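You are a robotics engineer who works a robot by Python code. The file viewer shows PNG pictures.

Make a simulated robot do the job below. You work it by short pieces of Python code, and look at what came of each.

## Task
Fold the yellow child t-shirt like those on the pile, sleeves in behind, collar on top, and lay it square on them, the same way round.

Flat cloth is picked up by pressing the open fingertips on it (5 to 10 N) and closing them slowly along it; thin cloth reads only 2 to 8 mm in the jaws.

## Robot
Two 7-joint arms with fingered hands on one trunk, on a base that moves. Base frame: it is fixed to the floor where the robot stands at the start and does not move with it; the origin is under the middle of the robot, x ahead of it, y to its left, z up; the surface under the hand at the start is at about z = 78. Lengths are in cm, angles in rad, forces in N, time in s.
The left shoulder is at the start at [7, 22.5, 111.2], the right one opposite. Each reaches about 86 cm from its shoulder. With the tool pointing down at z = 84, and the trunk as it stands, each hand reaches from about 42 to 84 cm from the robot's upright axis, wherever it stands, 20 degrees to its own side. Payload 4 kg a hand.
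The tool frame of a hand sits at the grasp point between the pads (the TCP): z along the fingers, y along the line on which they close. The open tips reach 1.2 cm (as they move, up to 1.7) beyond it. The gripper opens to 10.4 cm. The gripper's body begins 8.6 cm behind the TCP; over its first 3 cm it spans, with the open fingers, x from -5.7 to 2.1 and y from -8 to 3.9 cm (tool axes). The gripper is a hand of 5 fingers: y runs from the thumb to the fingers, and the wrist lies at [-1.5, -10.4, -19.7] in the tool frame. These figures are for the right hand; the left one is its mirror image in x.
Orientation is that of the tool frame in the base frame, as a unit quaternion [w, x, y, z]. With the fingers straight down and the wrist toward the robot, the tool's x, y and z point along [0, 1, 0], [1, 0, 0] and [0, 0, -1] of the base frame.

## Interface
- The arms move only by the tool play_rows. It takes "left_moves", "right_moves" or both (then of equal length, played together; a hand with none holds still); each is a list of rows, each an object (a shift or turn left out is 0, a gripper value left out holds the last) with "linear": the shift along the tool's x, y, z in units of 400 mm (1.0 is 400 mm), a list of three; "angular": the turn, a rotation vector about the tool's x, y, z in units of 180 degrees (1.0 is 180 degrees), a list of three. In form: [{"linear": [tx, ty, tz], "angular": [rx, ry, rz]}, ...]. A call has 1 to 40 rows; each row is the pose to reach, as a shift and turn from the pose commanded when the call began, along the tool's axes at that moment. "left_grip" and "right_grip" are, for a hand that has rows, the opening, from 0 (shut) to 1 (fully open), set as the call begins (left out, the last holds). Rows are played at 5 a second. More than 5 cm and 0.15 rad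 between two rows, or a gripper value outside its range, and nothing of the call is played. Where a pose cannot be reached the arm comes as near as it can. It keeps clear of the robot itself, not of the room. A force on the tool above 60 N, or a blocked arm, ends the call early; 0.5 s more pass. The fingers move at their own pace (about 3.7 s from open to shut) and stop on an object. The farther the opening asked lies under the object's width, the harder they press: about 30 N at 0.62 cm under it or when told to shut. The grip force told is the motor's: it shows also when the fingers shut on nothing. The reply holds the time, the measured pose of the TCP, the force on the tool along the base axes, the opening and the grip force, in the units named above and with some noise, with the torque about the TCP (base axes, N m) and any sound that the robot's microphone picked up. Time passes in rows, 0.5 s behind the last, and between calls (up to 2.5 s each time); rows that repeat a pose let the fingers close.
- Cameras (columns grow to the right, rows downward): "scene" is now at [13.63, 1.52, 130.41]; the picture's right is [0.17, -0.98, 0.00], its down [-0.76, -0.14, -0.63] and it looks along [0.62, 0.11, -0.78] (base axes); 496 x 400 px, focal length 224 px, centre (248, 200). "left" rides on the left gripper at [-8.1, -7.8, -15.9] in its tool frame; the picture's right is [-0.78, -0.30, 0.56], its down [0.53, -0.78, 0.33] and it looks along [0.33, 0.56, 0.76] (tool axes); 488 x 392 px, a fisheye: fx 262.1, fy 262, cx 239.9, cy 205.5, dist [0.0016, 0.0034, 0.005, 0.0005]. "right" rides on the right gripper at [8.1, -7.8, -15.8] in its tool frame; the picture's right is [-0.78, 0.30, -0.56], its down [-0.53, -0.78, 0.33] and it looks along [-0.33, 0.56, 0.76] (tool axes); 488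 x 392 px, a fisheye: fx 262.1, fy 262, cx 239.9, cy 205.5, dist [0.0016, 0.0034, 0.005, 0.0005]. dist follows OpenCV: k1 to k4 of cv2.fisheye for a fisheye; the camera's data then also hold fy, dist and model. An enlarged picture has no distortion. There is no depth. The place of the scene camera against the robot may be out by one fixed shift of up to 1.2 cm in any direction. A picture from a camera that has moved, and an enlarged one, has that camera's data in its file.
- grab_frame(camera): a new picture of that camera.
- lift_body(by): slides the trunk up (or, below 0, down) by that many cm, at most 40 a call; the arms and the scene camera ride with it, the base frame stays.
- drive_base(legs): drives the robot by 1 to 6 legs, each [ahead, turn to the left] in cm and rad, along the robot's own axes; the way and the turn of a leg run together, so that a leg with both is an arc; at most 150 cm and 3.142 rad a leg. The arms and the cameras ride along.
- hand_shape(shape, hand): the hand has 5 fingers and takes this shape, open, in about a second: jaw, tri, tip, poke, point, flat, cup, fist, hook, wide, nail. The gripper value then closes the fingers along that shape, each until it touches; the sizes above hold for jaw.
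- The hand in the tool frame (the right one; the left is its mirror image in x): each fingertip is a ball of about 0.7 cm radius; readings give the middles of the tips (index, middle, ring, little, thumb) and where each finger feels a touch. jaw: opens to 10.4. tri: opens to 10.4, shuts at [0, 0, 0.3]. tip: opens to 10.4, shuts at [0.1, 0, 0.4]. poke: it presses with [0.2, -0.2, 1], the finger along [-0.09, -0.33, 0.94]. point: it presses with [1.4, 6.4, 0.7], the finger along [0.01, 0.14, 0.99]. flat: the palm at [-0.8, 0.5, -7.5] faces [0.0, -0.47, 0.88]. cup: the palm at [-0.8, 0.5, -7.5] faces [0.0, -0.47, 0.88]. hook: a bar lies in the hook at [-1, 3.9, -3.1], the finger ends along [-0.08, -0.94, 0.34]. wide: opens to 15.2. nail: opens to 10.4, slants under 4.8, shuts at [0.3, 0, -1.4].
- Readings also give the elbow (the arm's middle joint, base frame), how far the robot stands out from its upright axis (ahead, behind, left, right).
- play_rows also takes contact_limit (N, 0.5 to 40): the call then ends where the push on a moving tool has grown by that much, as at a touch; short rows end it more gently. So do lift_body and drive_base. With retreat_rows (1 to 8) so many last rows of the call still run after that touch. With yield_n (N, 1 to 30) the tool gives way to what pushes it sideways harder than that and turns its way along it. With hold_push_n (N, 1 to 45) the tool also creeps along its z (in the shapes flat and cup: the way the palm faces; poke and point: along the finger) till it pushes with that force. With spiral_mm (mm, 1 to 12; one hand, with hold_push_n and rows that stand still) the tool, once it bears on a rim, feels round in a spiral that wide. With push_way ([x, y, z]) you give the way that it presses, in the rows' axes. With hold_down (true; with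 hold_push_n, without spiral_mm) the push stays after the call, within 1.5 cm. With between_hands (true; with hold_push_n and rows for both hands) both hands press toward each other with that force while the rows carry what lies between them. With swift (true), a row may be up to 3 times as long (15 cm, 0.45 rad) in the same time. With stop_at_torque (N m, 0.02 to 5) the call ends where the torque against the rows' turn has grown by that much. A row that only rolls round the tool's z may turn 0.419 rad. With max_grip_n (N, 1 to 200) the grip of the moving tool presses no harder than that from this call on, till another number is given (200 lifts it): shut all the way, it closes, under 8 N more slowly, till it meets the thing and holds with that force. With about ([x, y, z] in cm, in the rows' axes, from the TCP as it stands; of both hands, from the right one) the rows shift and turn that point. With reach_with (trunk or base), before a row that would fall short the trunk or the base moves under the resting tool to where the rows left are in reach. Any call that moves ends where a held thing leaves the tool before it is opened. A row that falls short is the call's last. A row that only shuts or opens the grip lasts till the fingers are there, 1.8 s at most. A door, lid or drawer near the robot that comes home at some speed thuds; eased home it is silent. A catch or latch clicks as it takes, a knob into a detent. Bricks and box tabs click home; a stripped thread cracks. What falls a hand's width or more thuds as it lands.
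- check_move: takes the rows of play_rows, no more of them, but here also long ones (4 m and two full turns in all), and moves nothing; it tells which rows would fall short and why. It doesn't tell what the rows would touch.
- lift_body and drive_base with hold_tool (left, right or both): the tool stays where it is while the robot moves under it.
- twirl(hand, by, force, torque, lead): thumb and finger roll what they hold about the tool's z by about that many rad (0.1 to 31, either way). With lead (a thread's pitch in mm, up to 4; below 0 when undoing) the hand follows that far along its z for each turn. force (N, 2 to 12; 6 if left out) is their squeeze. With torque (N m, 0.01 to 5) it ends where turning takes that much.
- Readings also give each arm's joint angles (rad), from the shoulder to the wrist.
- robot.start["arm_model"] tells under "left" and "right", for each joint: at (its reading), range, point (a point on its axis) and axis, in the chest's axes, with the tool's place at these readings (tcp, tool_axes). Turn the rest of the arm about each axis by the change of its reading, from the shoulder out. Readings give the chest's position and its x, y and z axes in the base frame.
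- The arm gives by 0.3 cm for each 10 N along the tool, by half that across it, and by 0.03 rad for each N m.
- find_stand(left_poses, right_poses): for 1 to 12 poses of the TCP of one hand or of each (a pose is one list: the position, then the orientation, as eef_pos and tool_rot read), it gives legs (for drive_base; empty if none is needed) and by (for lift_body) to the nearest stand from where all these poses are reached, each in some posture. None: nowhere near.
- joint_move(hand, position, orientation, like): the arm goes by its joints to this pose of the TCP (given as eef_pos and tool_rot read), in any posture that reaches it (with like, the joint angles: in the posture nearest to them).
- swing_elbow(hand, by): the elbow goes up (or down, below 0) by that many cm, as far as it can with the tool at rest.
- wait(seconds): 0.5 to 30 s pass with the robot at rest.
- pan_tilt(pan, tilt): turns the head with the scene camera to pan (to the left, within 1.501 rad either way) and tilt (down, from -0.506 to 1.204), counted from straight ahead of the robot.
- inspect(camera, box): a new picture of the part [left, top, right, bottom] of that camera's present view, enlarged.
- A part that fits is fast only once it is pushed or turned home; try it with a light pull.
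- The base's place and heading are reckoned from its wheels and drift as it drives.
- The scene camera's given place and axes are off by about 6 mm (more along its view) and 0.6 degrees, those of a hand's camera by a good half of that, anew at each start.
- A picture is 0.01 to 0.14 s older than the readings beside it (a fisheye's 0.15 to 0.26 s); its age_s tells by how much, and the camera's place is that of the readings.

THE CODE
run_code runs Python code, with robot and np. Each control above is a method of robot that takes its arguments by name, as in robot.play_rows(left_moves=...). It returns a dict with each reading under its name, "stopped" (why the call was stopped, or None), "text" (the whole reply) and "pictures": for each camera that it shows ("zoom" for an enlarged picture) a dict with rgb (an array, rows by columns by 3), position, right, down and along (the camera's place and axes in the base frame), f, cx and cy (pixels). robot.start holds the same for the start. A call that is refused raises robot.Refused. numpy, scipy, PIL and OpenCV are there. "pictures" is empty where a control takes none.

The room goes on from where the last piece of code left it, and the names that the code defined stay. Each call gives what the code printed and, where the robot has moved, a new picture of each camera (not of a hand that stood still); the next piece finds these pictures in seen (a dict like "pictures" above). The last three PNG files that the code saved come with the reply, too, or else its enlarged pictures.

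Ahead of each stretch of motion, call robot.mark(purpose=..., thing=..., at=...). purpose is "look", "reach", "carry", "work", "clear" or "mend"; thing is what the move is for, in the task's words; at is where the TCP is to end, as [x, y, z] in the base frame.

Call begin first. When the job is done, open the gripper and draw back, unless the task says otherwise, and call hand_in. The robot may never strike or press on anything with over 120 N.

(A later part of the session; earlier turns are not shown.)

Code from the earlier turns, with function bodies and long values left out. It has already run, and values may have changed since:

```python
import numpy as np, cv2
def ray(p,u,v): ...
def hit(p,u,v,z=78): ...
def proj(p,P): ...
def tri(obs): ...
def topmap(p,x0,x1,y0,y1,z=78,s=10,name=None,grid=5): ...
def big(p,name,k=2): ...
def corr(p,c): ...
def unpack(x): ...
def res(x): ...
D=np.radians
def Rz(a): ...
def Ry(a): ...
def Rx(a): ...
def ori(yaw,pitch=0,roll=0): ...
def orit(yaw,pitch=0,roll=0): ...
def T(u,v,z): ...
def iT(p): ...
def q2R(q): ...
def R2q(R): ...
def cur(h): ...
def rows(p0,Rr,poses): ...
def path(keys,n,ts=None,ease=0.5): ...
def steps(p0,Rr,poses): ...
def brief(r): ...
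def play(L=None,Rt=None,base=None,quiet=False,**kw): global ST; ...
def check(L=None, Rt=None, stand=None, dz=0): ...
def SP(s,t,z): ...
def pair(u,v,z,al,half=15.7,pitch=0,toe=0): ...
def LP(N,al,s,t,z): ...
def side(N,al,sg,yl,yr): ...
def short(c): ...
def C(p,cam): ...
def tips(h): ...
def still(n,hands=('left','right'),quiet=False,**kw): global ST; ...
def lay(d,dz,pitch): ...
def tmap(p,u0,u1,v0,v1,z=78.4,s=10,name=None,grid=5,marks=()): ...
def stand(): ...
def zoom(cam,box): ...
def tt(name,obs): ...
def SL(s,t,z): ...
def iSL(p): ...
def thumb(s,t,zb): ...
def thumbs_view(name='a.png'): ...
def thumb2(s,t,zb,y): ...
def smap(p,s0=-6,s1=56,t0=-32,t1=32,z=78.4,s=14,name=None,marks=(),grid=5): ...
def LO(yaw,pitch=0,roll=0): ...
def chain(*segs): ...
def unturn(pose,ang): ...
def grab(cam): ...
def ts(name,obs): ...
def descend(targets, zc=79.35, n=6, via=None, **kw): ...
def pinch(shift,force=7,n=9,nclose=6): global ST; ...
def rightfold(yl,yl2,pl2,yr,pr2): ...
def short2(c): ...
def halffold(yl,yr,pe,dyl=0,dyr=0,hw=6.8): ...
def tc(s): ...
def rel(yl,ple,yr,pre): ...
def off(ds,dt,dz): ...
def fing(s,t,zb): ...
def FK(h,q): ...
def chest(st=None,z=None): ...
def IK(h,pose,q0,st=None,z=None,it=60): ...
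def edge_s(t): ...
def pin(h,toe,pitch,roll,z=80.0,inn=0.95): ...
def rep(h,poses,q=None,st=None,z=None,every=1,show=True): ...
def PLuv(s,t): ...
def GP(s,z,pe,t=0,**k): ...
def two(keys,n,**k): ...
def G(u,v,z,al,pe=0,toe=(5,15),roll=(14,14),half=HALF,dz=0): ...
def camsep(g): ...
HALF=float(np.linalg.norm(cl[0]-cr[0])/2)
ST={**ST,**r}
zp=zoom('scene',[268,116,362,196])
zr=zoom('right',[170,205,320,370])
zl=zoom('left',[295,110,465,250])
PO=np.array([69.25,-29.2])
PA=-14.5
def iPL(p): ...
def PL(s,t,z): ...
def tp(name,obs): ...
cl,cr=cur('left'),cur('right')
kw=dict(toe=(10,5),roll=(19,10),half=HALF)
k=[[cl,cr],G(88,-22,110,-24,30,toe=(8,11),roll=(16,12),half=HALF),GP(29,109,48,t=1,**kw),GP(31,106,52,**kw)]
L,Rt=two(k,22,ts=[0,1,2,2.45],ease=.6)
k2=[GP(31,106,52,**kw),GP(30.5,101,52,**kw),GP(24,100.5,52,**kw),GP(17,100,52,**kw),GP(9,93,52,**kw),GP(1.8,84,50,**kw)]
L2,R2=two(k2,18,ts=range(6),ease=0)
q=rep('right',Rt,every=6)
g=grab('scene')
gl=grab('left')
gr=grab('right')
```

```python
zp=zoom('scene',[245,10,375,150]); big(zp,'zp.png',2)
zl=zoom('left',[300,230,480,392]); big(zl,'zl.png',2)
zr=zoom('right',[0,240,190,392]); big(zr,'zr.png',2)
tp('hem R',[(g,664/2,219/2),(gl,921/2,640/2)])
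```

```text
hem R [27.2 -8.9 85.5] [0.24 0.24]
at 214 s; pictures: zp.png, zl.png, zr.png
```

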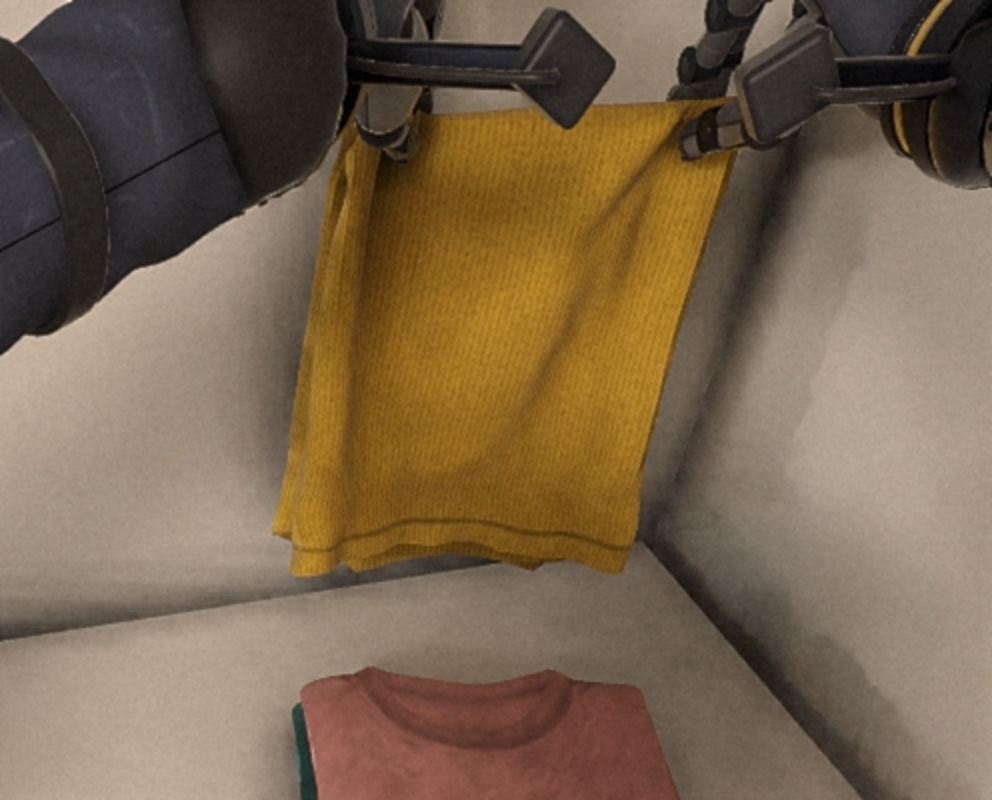

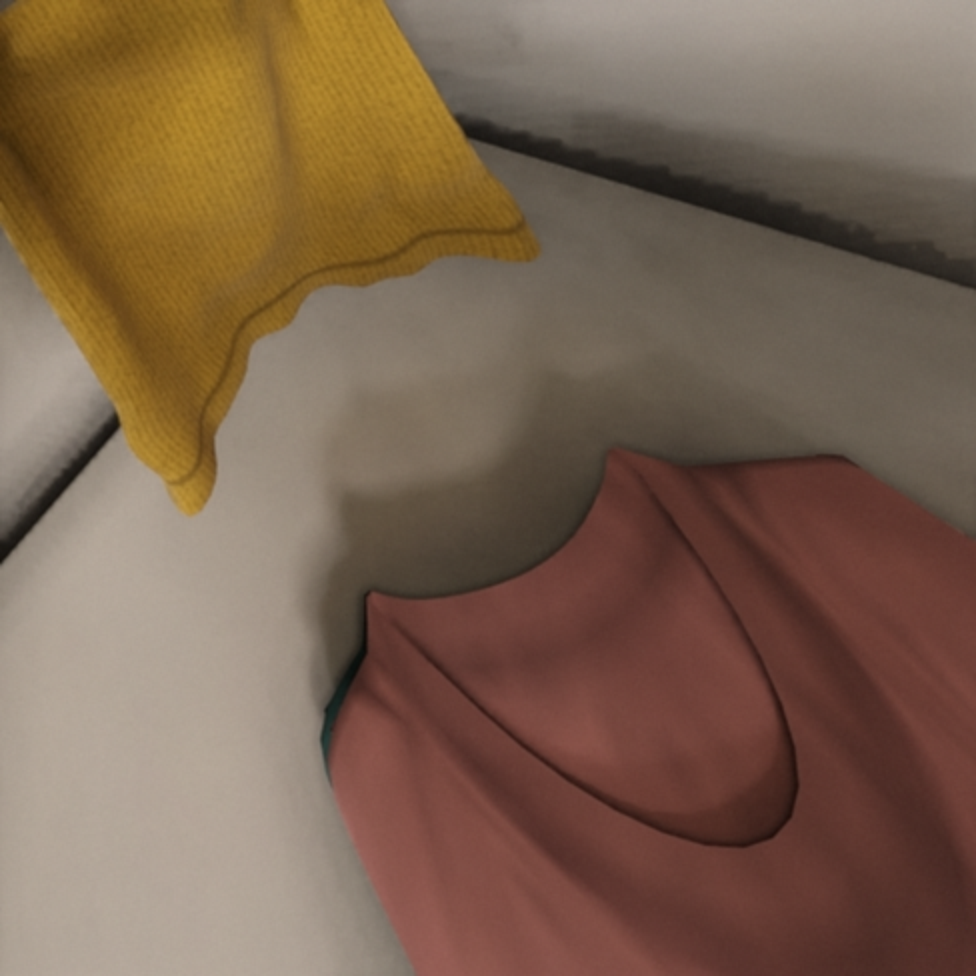

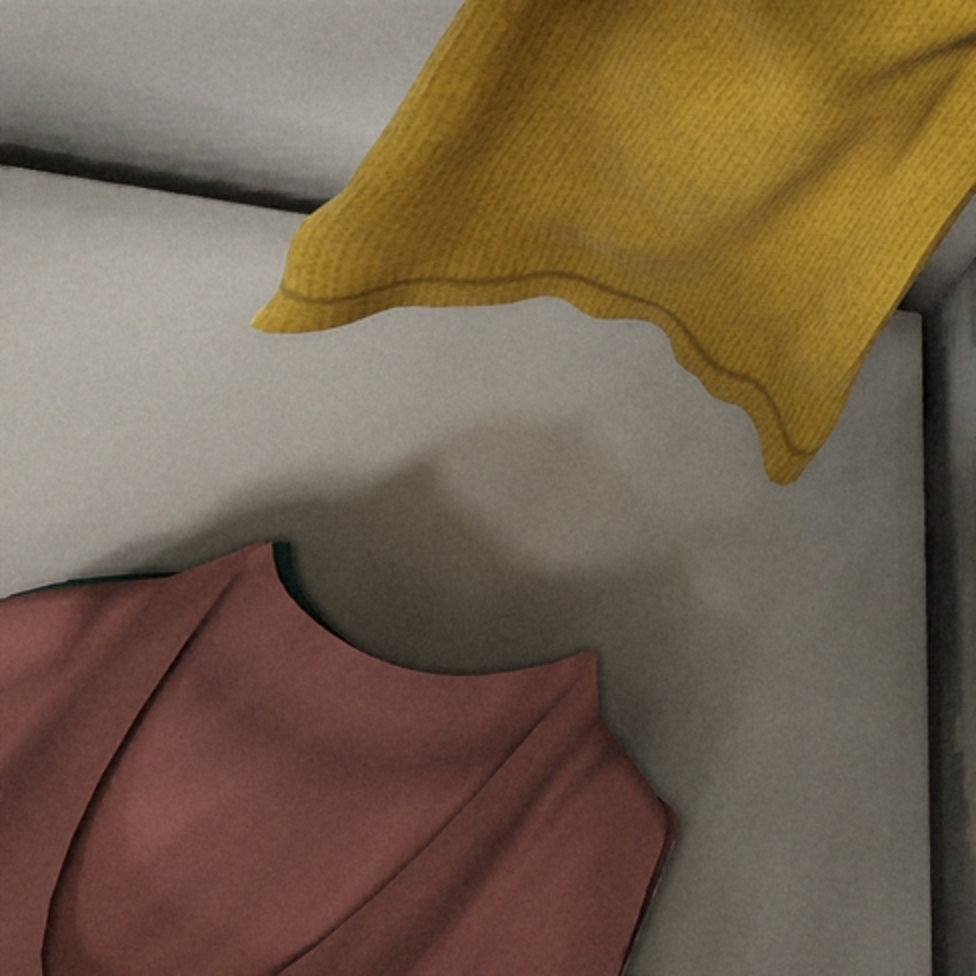

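```python
tp('hem L',[(zp,300/2,574/2),(zl,192/2,514/2),(zr,256/2,328/2)])
tp('hem R',[(zp,622/2,572/2),(zl,538/2,256/2),(zr,782/2,484/2)])
tp('pink neck L',[(zp,371/2,667/2),(zl,370/2,593/2),(zr,270/2,544/2)])
tp('pink neck R',[(zp,552/2,670/2),(zl,613/2,448/2),(zr,593/2,652/2)])
tp('pink sh R',[(zp,638/2,688/2),(zl,840/2,456/2),(zr,672/2,812/2)])
tp('hem mid',[(zp,440/2,541/2),(zl,320/2,287/2),(zr,545/2,296/2)])
def onplane(p,u,v,s0):
    A=hit(p,u,v,80);B=hit(p,u,v,90);a_,b_=iPL(A),iPL(B);k=(s0-a_[0])/(b_[0]-a_[0]);return np.round(a_+k*(b_-a_),1)
for nm,(u,v) in [('neck L',(355,570)),('neck R',(535,570)),('shoulder L',(274,534))]:
    print(nm,[onplane(zp,u/2,v/2,s0) for s0 in (28,30,32,34)])
```

```text
hem L [26.2  9.2 85.7] [0.2  0.12 0.09]
hem R [27.1 -8.8 85.4] [0.32 0.09 0.24]
pink neck L [24.2  4.9 81.2] [0.01 0.05 0.06]
pink neck R [23.9 -5.6 81.2] [0.11 0.09 0.2 ]
pink sh R [21.5 -9.9 81.8] [0.09 0.19 0.27]
hem mid [27.7  1.3 88.3] [1.22 1.85 1.44]
neck L [array([28. ,  6. , 84.9]), array([30. ,  5.6, 83.6]), array([32. ,  5.2, 82.3]), array([34. ,  4.8, 81. ])]
neck R [array([28. , -4.5, 84.9]), array([30. , -5.2, 83.6]), array([32. , -5.9, 82.3]), array([34. , -6.6, 81. ])]
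shoulder L [array([28. , 10.9, 87.2]), array([30. , 10.6, 85.9]), array([32. , 10.4, 84.7]), array([34. , 10.1, 83.4])]
at 214 s; pictures: none, as the robot has not moved
```

```python
cl,cr=cur('left'),cur('right')
k=[[cl,cr],GP(29.8,101.8,52,**kw),GP(26,100,52,**kw),GP(18.5,99.2,52,**kw)]
L,Rt=two(k,15,ts=[0,1,2,3.6],ease=.4)
print(short(check(L,Rt)),steps(*cl,L))
r=play(L,Rt)
print('elbows',np.round(iT(np.array(ST['left_elbow'])),0),np.round(iT(np.array(ST['right_elbow'])),0))
zp=zoom('scene',[245,45,385,195]); big(zp,'zp.png',2)
zl=zoom('left',[230,150,480,392]); big(zl,'zl.png',2)
zr=zoom('right',[0,160,260,392]); big(zr,'zr.png',2)
```

```text
every row is in reach (np.float64(1.3291524286037053), 0.0014938273022568908)
stopped: None
left pos [76.79, -52.27, 99.23] table [ 88.86 -27.07  99.23] F [0.7, 0.4, 1.4] w 0.0 gf 29.8 elbow [71.8, -4.3, 101.8]
right pos [69.49, -64.15, 99.17] table [ 85.423 -40.583  99.17 ] F [0.5, -0.4, -2.4] w 0.0 gf 29.7 elbow [20.0, -55.3, 95.4]
base [23.52, -4.58, -0.669] chest [23.42, -4.65, 111.15]
  | left_fingertips: [[-0.7, 0.63, 0.49], [0.73, 0.53, 0.57], [2.73, -0.01, 0.07], [4.34, 0.06, -1.21], [-0.22, -0.99, 0.29]]
  | right_fingertips: [[0.86, 0.82, 0.53], [-0.61, 0.94, 0.66], [-2.7, 0.04, -0.09], [-4.3, 0.13, -1.2], [0.28, -0.79, 0.28]]
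  | left joints allow a turn about the tool's z of: [2.967, -1.92]
  | right joints allow a turn about the tool's z of: [3.491, -0.349]
elbows [ 70.  17. 102.] [ 36. -47.  95.]
at 218 s; pictures: scene, right, left, zp.png, zl.png, zr.png
```

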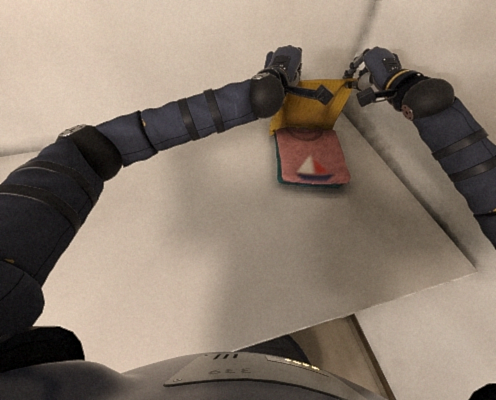

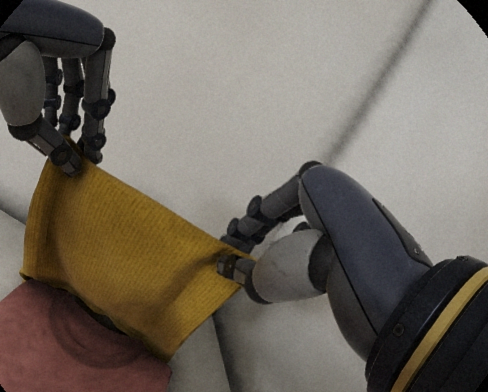

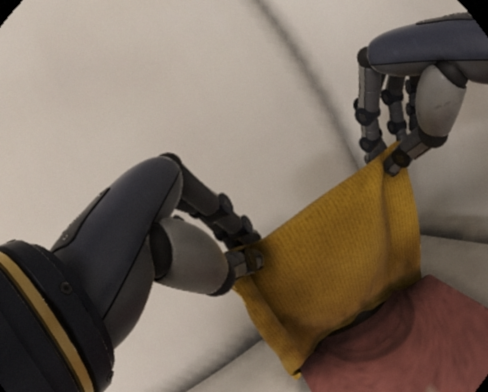

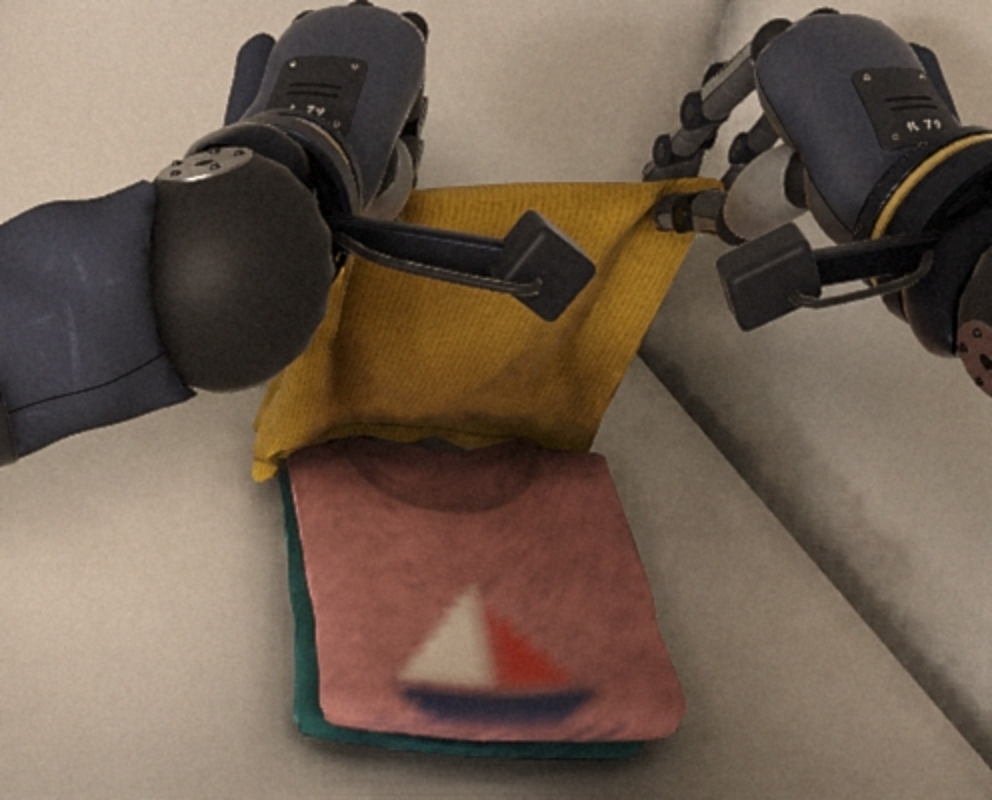

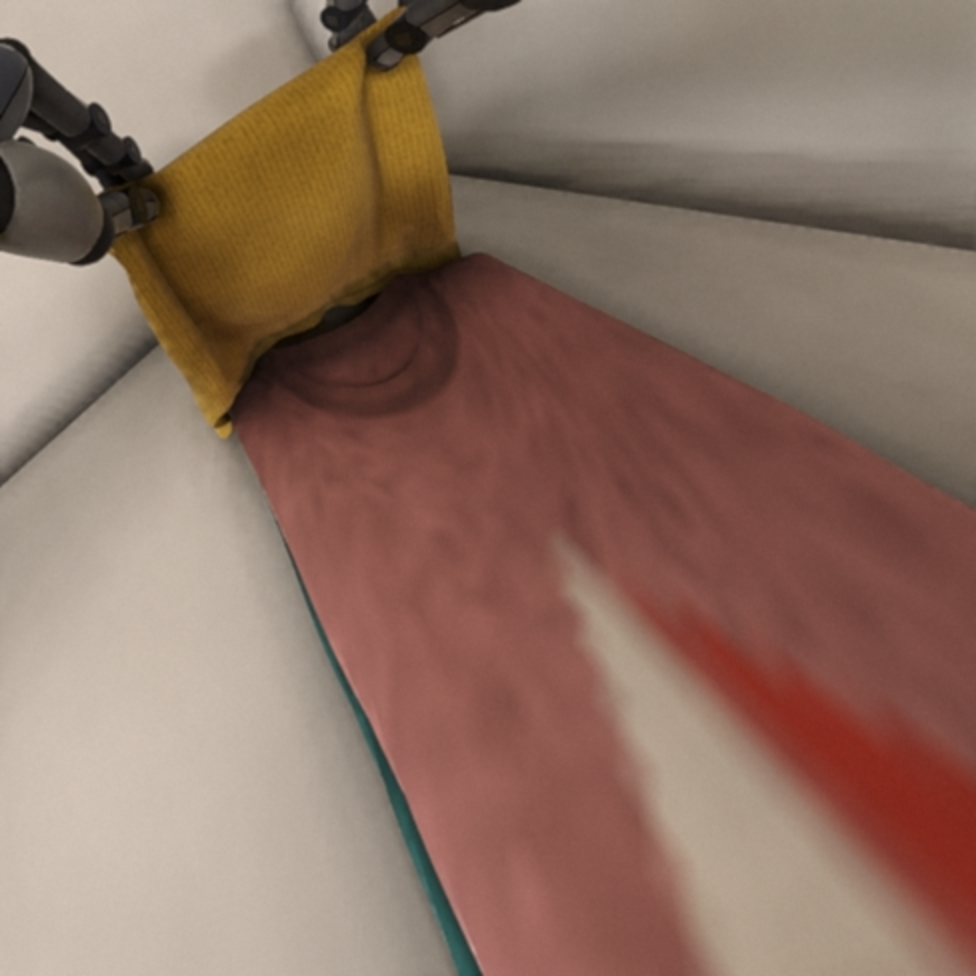

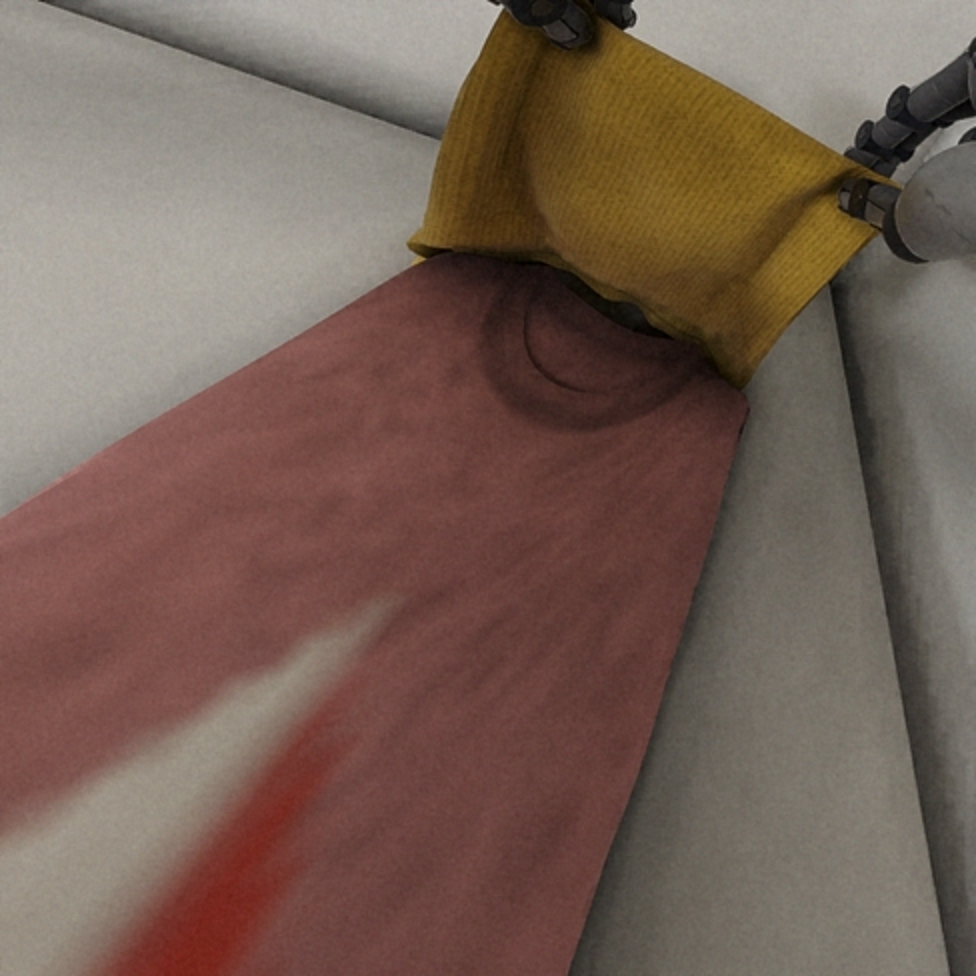

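```python
za=zoom('scene',[266,105,346,160]); big(za,'za.png',2)
zb=zoom('left',[265,310,360,392]); big(zb,'zb.png',2)
zc=zoom('right',[0,235,95,320]); big(zc,'zc.png',2)
tp('left corner',[(zp,262/2,478/2),(zl,225/2,436/2)])
tp('left bulge',[(zp,254/2,462/2),(zl,212/2,422/2),(zr,408/2,245/2)])
tp('right',[(zp,592/2,450/2),(zl,459/2,254/2),(zr,745/2,388/2)])
```

```text
left corner [21.9 10.5 79.6] [0.09 0.09]
left bulge [21.7 11.  81. ] [0.21 0.39 0.29]
right [21.8 -9.2 81.9] [0.18 0.17 0.09]
at 218 s; pictures: za.png, zb.png, zc.png
```

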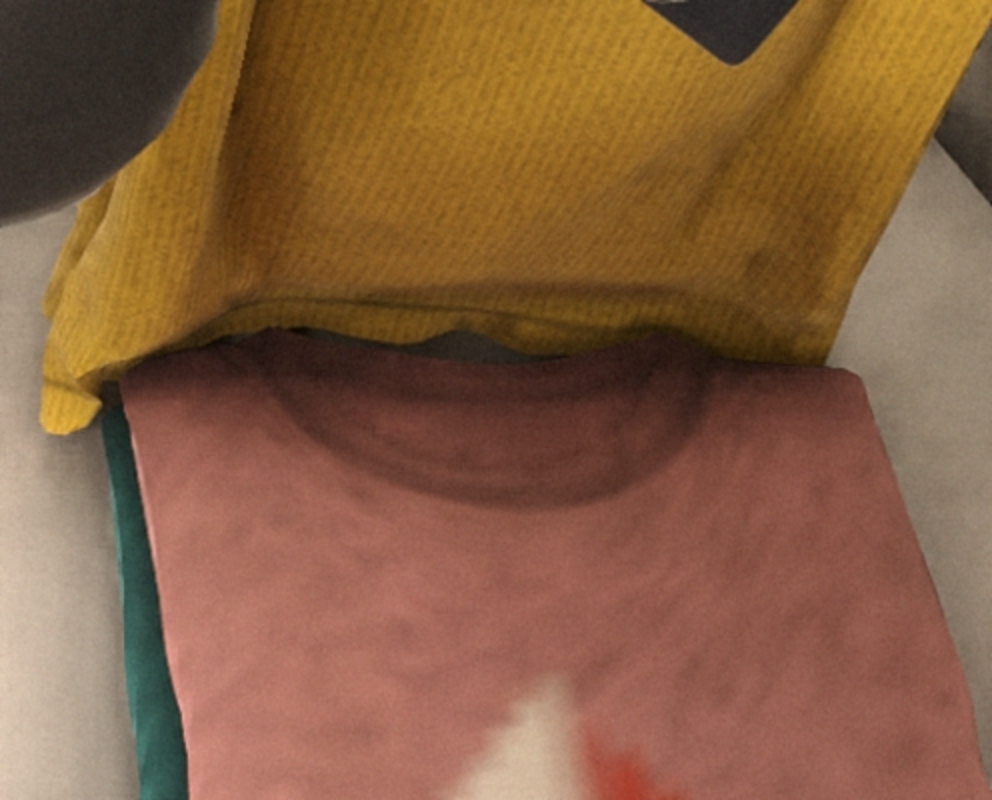

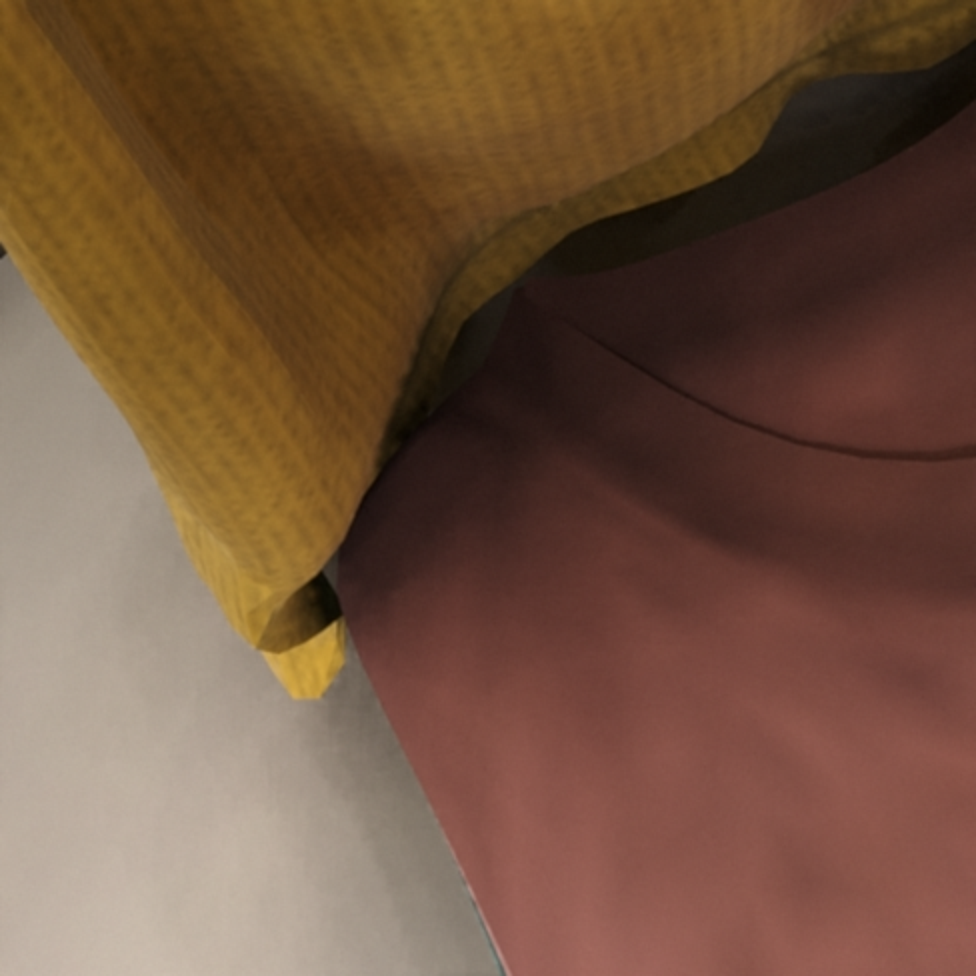

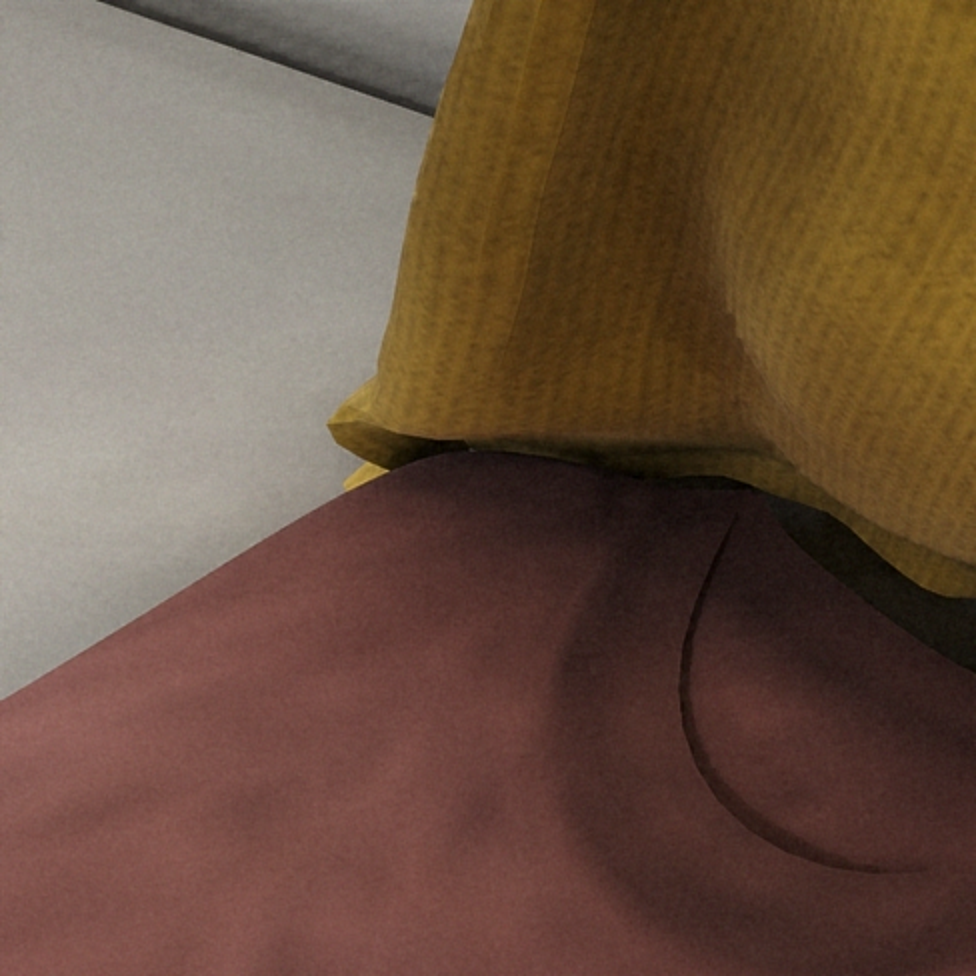

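```python
cl,cr=cur('left'),cur('right')
k=[[cl,cr],GP(12.5,96.8,52,t=-0.7,**kw),GP(7.5,92.3,52,t=-0.8,**kw),GP(3.8,88.0,51,t=-0.5,**kw)]
L,Rt=two(k,15,ts=[0,1,2,2.9],ease=.4)
print(short(check(L,Rt)),steps(*cl,L))
rep('right',Rt,every=3)
r=play(L,Rt)
print('elbows',np.round(iT(np.array(ST['left_elbow'])),0),np.round(iT(np.array(ST['right_elbow'])),0))
zp=zoom('scene',[255,95,385,205]); big(zp,'zp.png',2)
gl=grab('left'); big(gl,'gl.png')
gr=grab('right'); big(gr,'gr.png')
```

```text
every row is in reach (np.float64(1.602673794664185), 0.004135812638684641)
right 2 [ 0.8   0.72 -0.66  1.76  0.42 -0.65  0.64] 0.0 [ 33. -47.  94.] [ 61. -41. 105.]
right 5 [ 0.67  0.79 -0.61  1.89  0.36 -0.66  0.7 ] 0.0 [ 29. -48.  93.] [ 58. -40. 103.]
right 8 [ 0.5   0.83 -0.55  1.99  0.26 -0.62  0.77] 0.0 [ 26. -47.  92.] [ 54. -39. 100.]
right 11 [ 0.35  0.84 -0.49  2.05  0.16 -0.59  0.81] 0.0 [ 22. -47.  90.] [ 52. -38.  97.]
right 14 [ 0.25  0.83 -0.46  2.08  0.1  -0.56  0.83] 0.0 [ 21. -46.  89.] [ 50. -38.  95.]
stopped: None
left pos [64.07, -45.02, 88.0] table [ 74.559 -23.931  88.   ] F [2.0, 2.0, 4.3] w 0.0 gf 30.0 elbow [69.2, -1.0, 93.9]
right pos [56.78, -56.75, 88.04] table [ 71.087 -37.298  88.04 ] F [0.1, 0.3, -2.6] w 0.0 gf 29.9 elbow [6.0, -49.7, 89.4]
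base [23.52, -4.58, -0.669] chest [23.42, -4.65, 111.27]
  | left_fingertips: [[-0.7, 0.63, 0.49], [0.73, 0.53, 0.57], [2.73, -0.01, 0.07], [4.34, 0.06, -1.21], [-0.22, -0.99, 0.29]]
  | right_fingertips: [[0.86, 0.82, 0.53], [-0.61, 0.94, 0.66], [-2.7, 0.04, -0.09], [-4.3, 0.13, -1.2], [0.28, -0.79, 0.28]]
  | left joints allow a turn about the tool's z of: [3.316, -1.396]
  | right joints allow a turn about the tool's z of: [1.571, -0.524]
elbows [66. 20. 94.] [ 21. -46.  89.]
at 221 s; pictures: scene, right, left, zp.png, gl.png, gr.png
```

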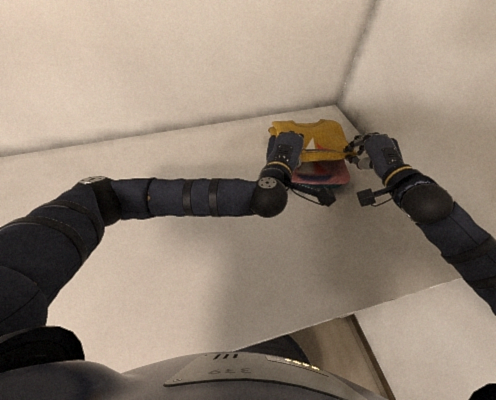

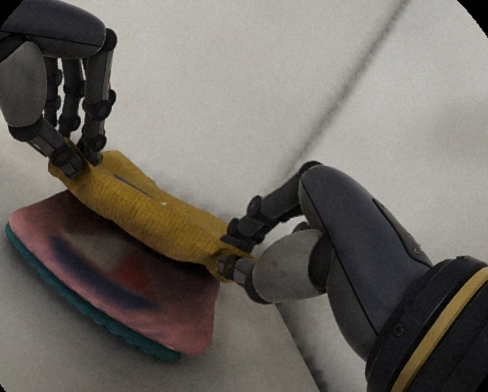

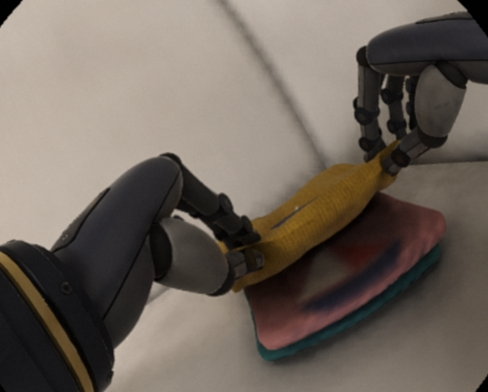

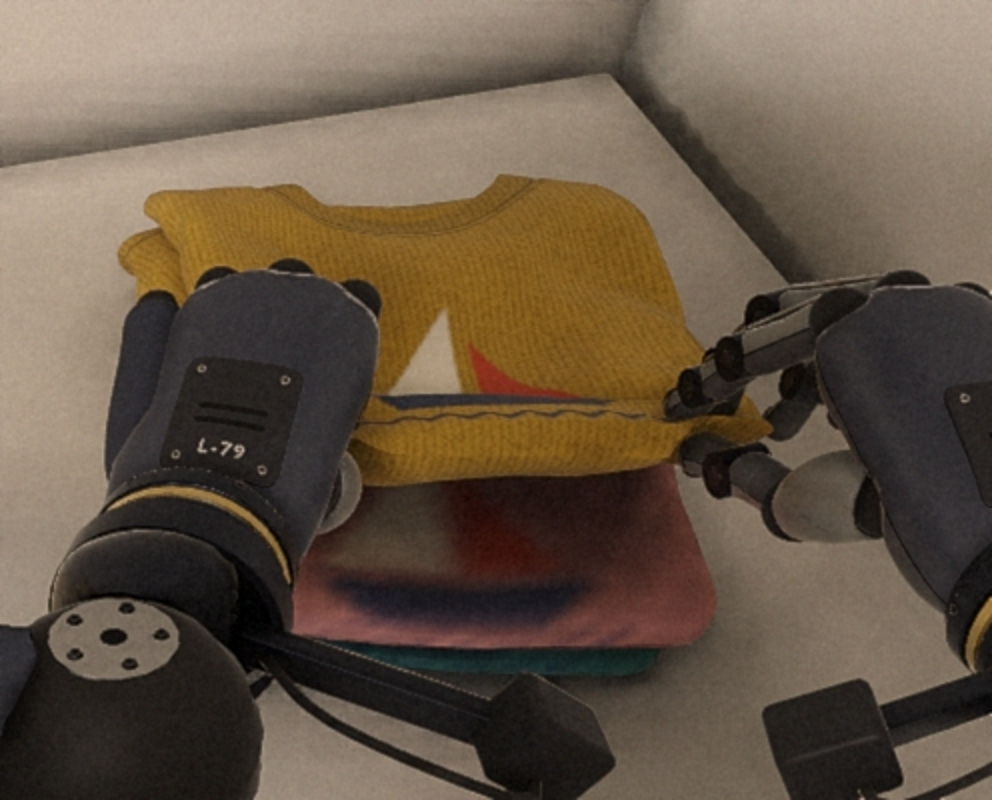

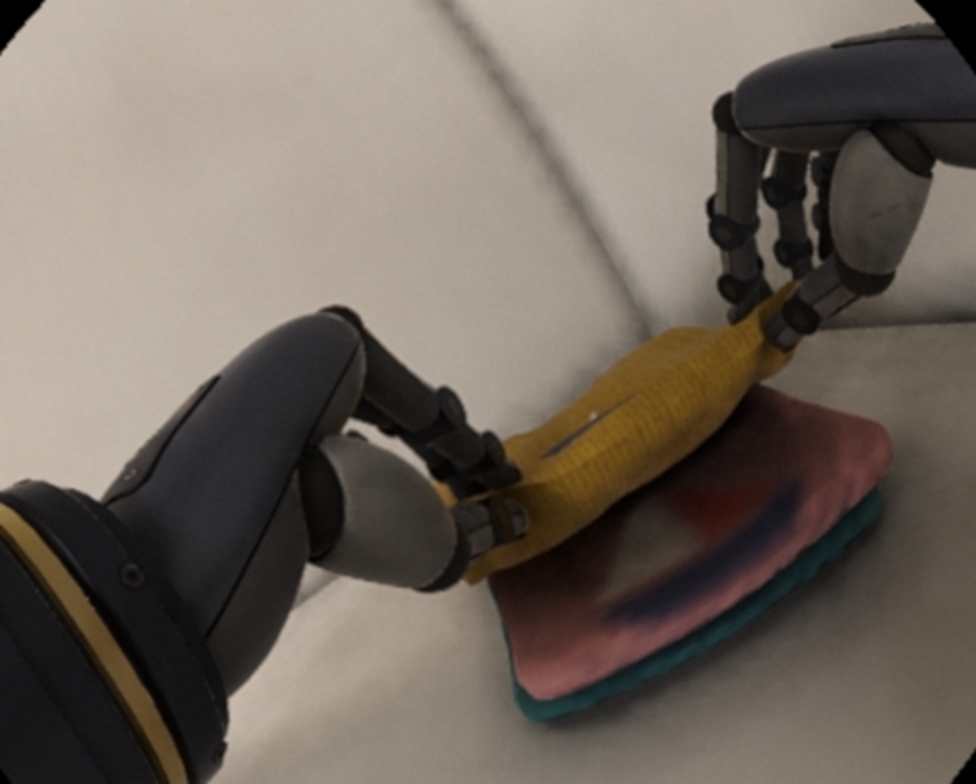

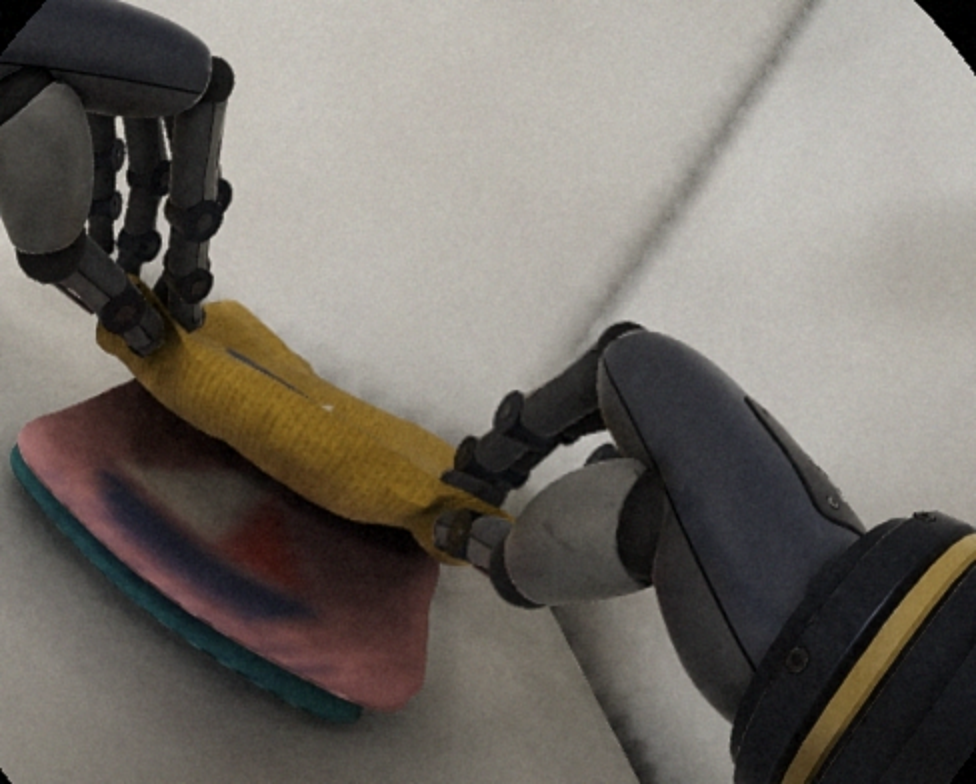

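```python
import cv2
from PIL import Image
PINK=[(0.6,9.0),(22,9.4),(22.6,6.5),(24.1,4.9),(22.3,0),(23.8,-5.6),(22.5,-6.6),(21.6,-10),(0.8,-9.6),(-0.2,-7),(-0.3,0),(0.6,9.0)]
def pmap(p,z=83.5,name='a.png',s0=-6,s1=32,t0=-17,t1=17,k=24,outline=True):
    S,Tt=np.meshgrid(s1-(np.arange(int((s1-s0)*k))+.5)/k,t1-(np.arange(int((t1-t0)*k))+.5)/k,indexing='ij')
    o=PL(0,0,z);es=PL(1,0,z)-o;et=PL(0,1,z)-o
    P=o+S[...,None]*es+Tt[...,None]*et
    uv=np.array(proj(p,P.reshape(-1,3)))
    if uv.shape[0]==2: uv=uv.T
    uv=uv.reshape(S.shape+(2,)).astype(np.float32)
    im=cv2.remap(np.ascontiguousarray(p['rgb']).astype(np.uint8),uv[...,0],uv[...,1],cv2.INTER_CUBIC)
    f=lambda s,t:(int((t1-t)*k),int((s1-s)*k))
    for s in range(-5,31,5): cv2.line(im,f(s,t0),f(s,t1),(0,80,255),1);cv2.putText(im,str(s),f(s+.2,t1-.2),0,.5,(0,0,255))
    for t in range(-15,16,5): cv2.line(im,f(s0,t),f(s1,t),(0,80,255),1);cv2.putText(im,str(t),f(s1-1,t-.2),0,.5,(0,0,255))
    if outline: cv2.polylines(im,[np.array([f(*x) for x in PINK])],False,(0,255,0),1)
    Image.fromarray(im).save(name)
print(np.array(proj(zp,np.array([PL(0,0,82),PL(1,0,82),PL(2,0,82)]))).shape)
for nm,uv in dict(FL=(92.7,-25.3),FR=(88,-44.4),NL=(72.2,-20.7),NR=(67.2,-38.2),nL=(93.6,-30.3),nR=(90.67,-40.36)).items(): print(nm,np.round(iPL(T(*uv,81.5)),1))
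pmap(zp,83.5,'a.png')
zl=zoom('left',[200,130,420,330]); big(zl,'zl.png',2)
zr=zoom('right',[30,120,270,310]); big(zr,'zr.png',2)
```

```text
(3, 2)
FL [21.7  9.6 81.5]
FR [ 22.  -10.   81.5]
NL [ 0.7  9.  81.5]
NR [ 0.3 -9.2 81.5]
nL [23.8  5.  81.5]
nR [23.5 -5.4 81.5]
at 221 s; pictures: a.png, zl.png, zr.png
```

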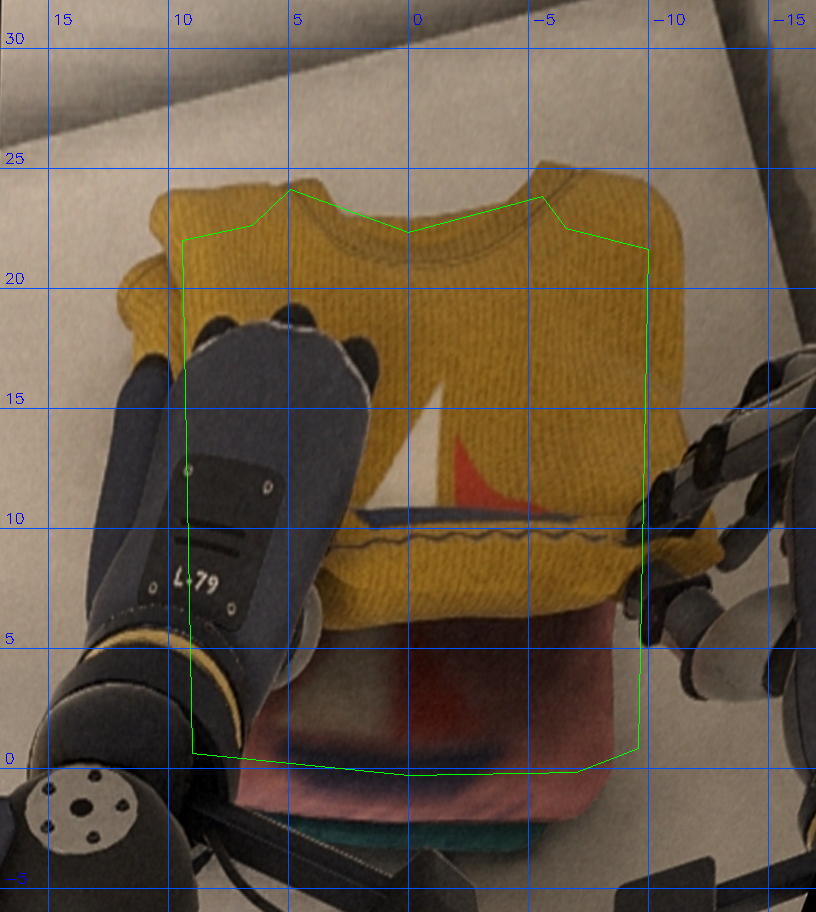

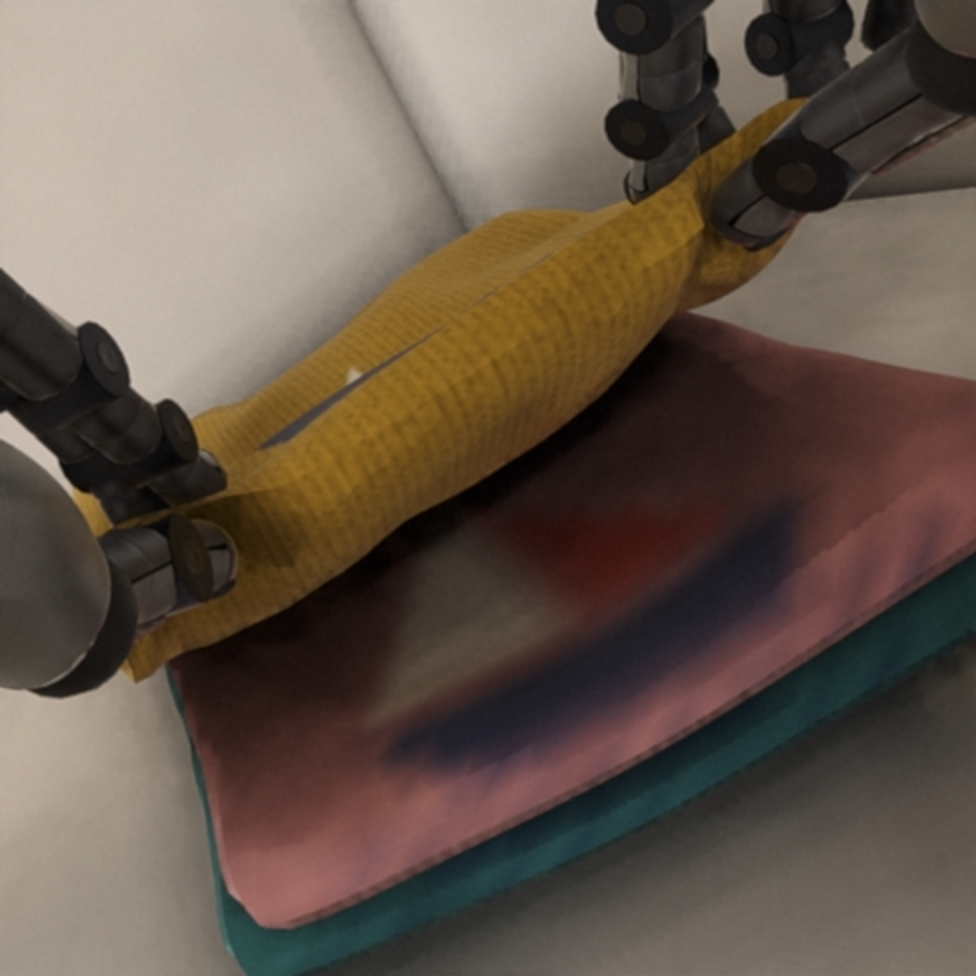

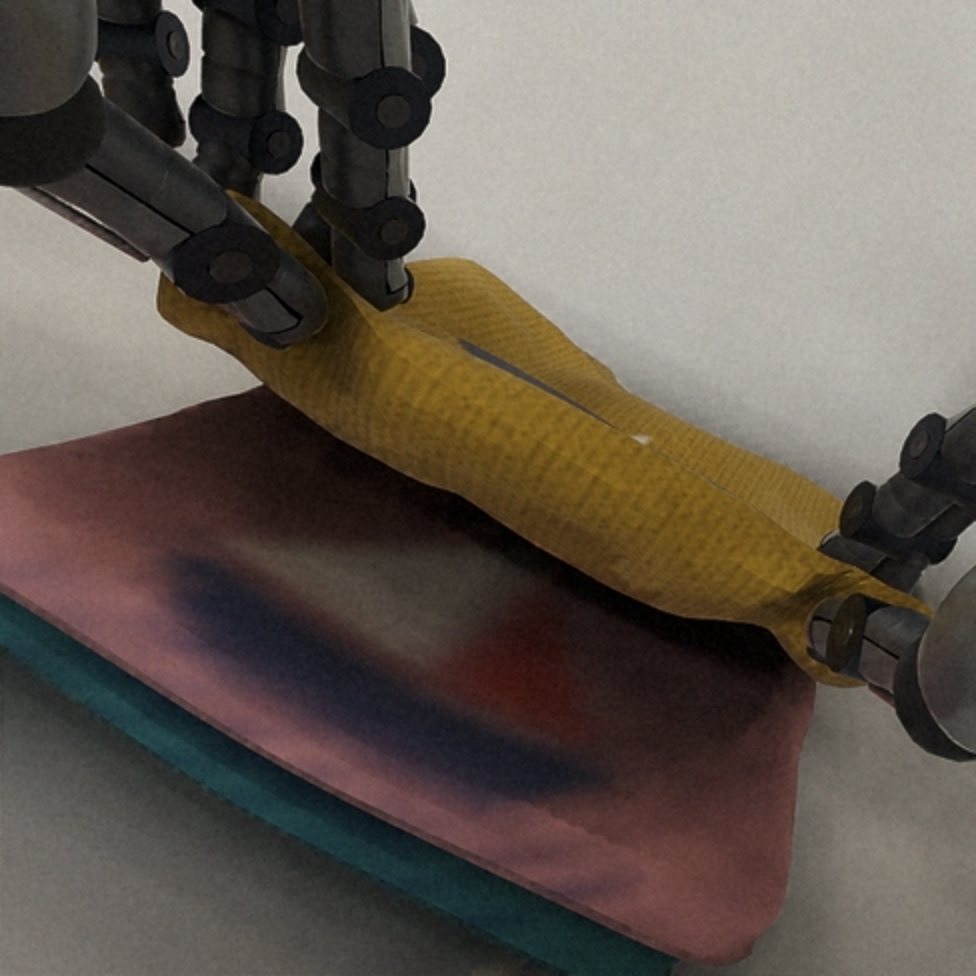

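```python
tp('shoulder L',[(zp,160/2,194/2),(zr,462/2,260/2)])
tp('shoulder R',[(zp,615/2,190/2),(zl,525/2,210/2)])
tp('sail top',[(zp,446/2,310/2),(zl,355/2,369/2),(zr,646/2,436/2)])
cl,cr=cur('left'),cur('right')
k=[[cl,cr],GP(1.9,85.7,50.5,t=-0.25,**kw),GP(0.8,83.9,50,t=-0.1,**kw)]
L,Rt=two(k,8,ts=[0,1.1,2],ease=.5)
c=short(check(L,Rt));print(c)
rep('right',Rt,every=8);rep('left',L,every=8)
r=play(L,Rt)
print('elbows',np.round(iT(np.array(ST['left_elbow'])),0),np.round(iT(np.array(ST['right_elbow'])),0))
for h in ('left','right'): print(np.round([iPL(np.array(x)) for x in tips(h)],1))
zp=zoom('scene',[255,95,385,205]); big(zp,'zp.png',2)
zl=zoom('left',[200,130,420,330]); big(zl,'zl.png',2)
zr=zoom('right',[30,120,270,310]); big(zr,'zr.png',2)
```

```text
shoulder L [21.5 10.4 84.8] [0.3 0.3]
shoulder R [ 24.  -11.7  83.2] [1.07 1.07]
sail top [13.6 -0.6 85.1] [0.25 0.23 0.32]
every row is in reach
right 7 [ 0.08  0.8  -0.41  2.1  -0.02 -0.5   0.87] 0.0 [ 17. -44.  88.] [ 47. -37.  92.]
left 7 [ 0.9   0.34 -1.53  1.92 -0.44 -1.33  1.6 ] 0.0 [65. 20. 92.] [56. -9. 92.]
stopped: None
left pos [61.78, -43.06, 84.04] table [ 71.79 -22.74  84.04] F [1.3, 0.1, 3.1] w 0.0 gf 29.5 elbow [68.1, 0.2, 91.7]
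right pos [54.38, -54.93, 84.02] table [ 68.255 -36.274  84.02 ] F [0.7, -0.3, 0.6] w 0.0 gf 30.1 elbow [3.4, -47.3, 88.2]
base [23.53, -4.58, -0.669] chest [23.4, -4.62, 111.25]
  | left_fingertips: [[-0.7, 0.63, 0.49], [0.73, 0.53, 0.57], [2.86, 0.14, 0.08], [4.34, 0.06, -1.21], [-0.22, -0.99, 0.29]]
  | right_fingertips: [[0.86, 0.82, 0.53], [-0.61, 0.94, 0.66], [-2.7, 0.04, -0.09], [-4.3, 0.13, -1.2], [0.28, -0.79, 0.28]]
  | left joints allow a turn about the tool's z of: [3.316, -1.396]
  | right joints allow a turn about the tool's z of: [1.396, -0.698]
elbows [65. 20. 92.] [ 17. -44.  88.]
[[ 1.4  6.  84.2]
 [ 1.8  7.3 83.9]
 [ 1.9  9.5 83.8]
 [ 1.6 11.3 84.5]
 [ 0.2  6.8 83.2]]
[[  1.6  -6.1  84.2]
 [  2.   -7.5  84.1]
 [  1.3  -9.8  83.9]
 [  0.9 -11.5  84.7]
 [  0.4  -6.8  83.3]]
at 224 s; pictures: scene, right, left, zp.png, zl.png, zr.png
```

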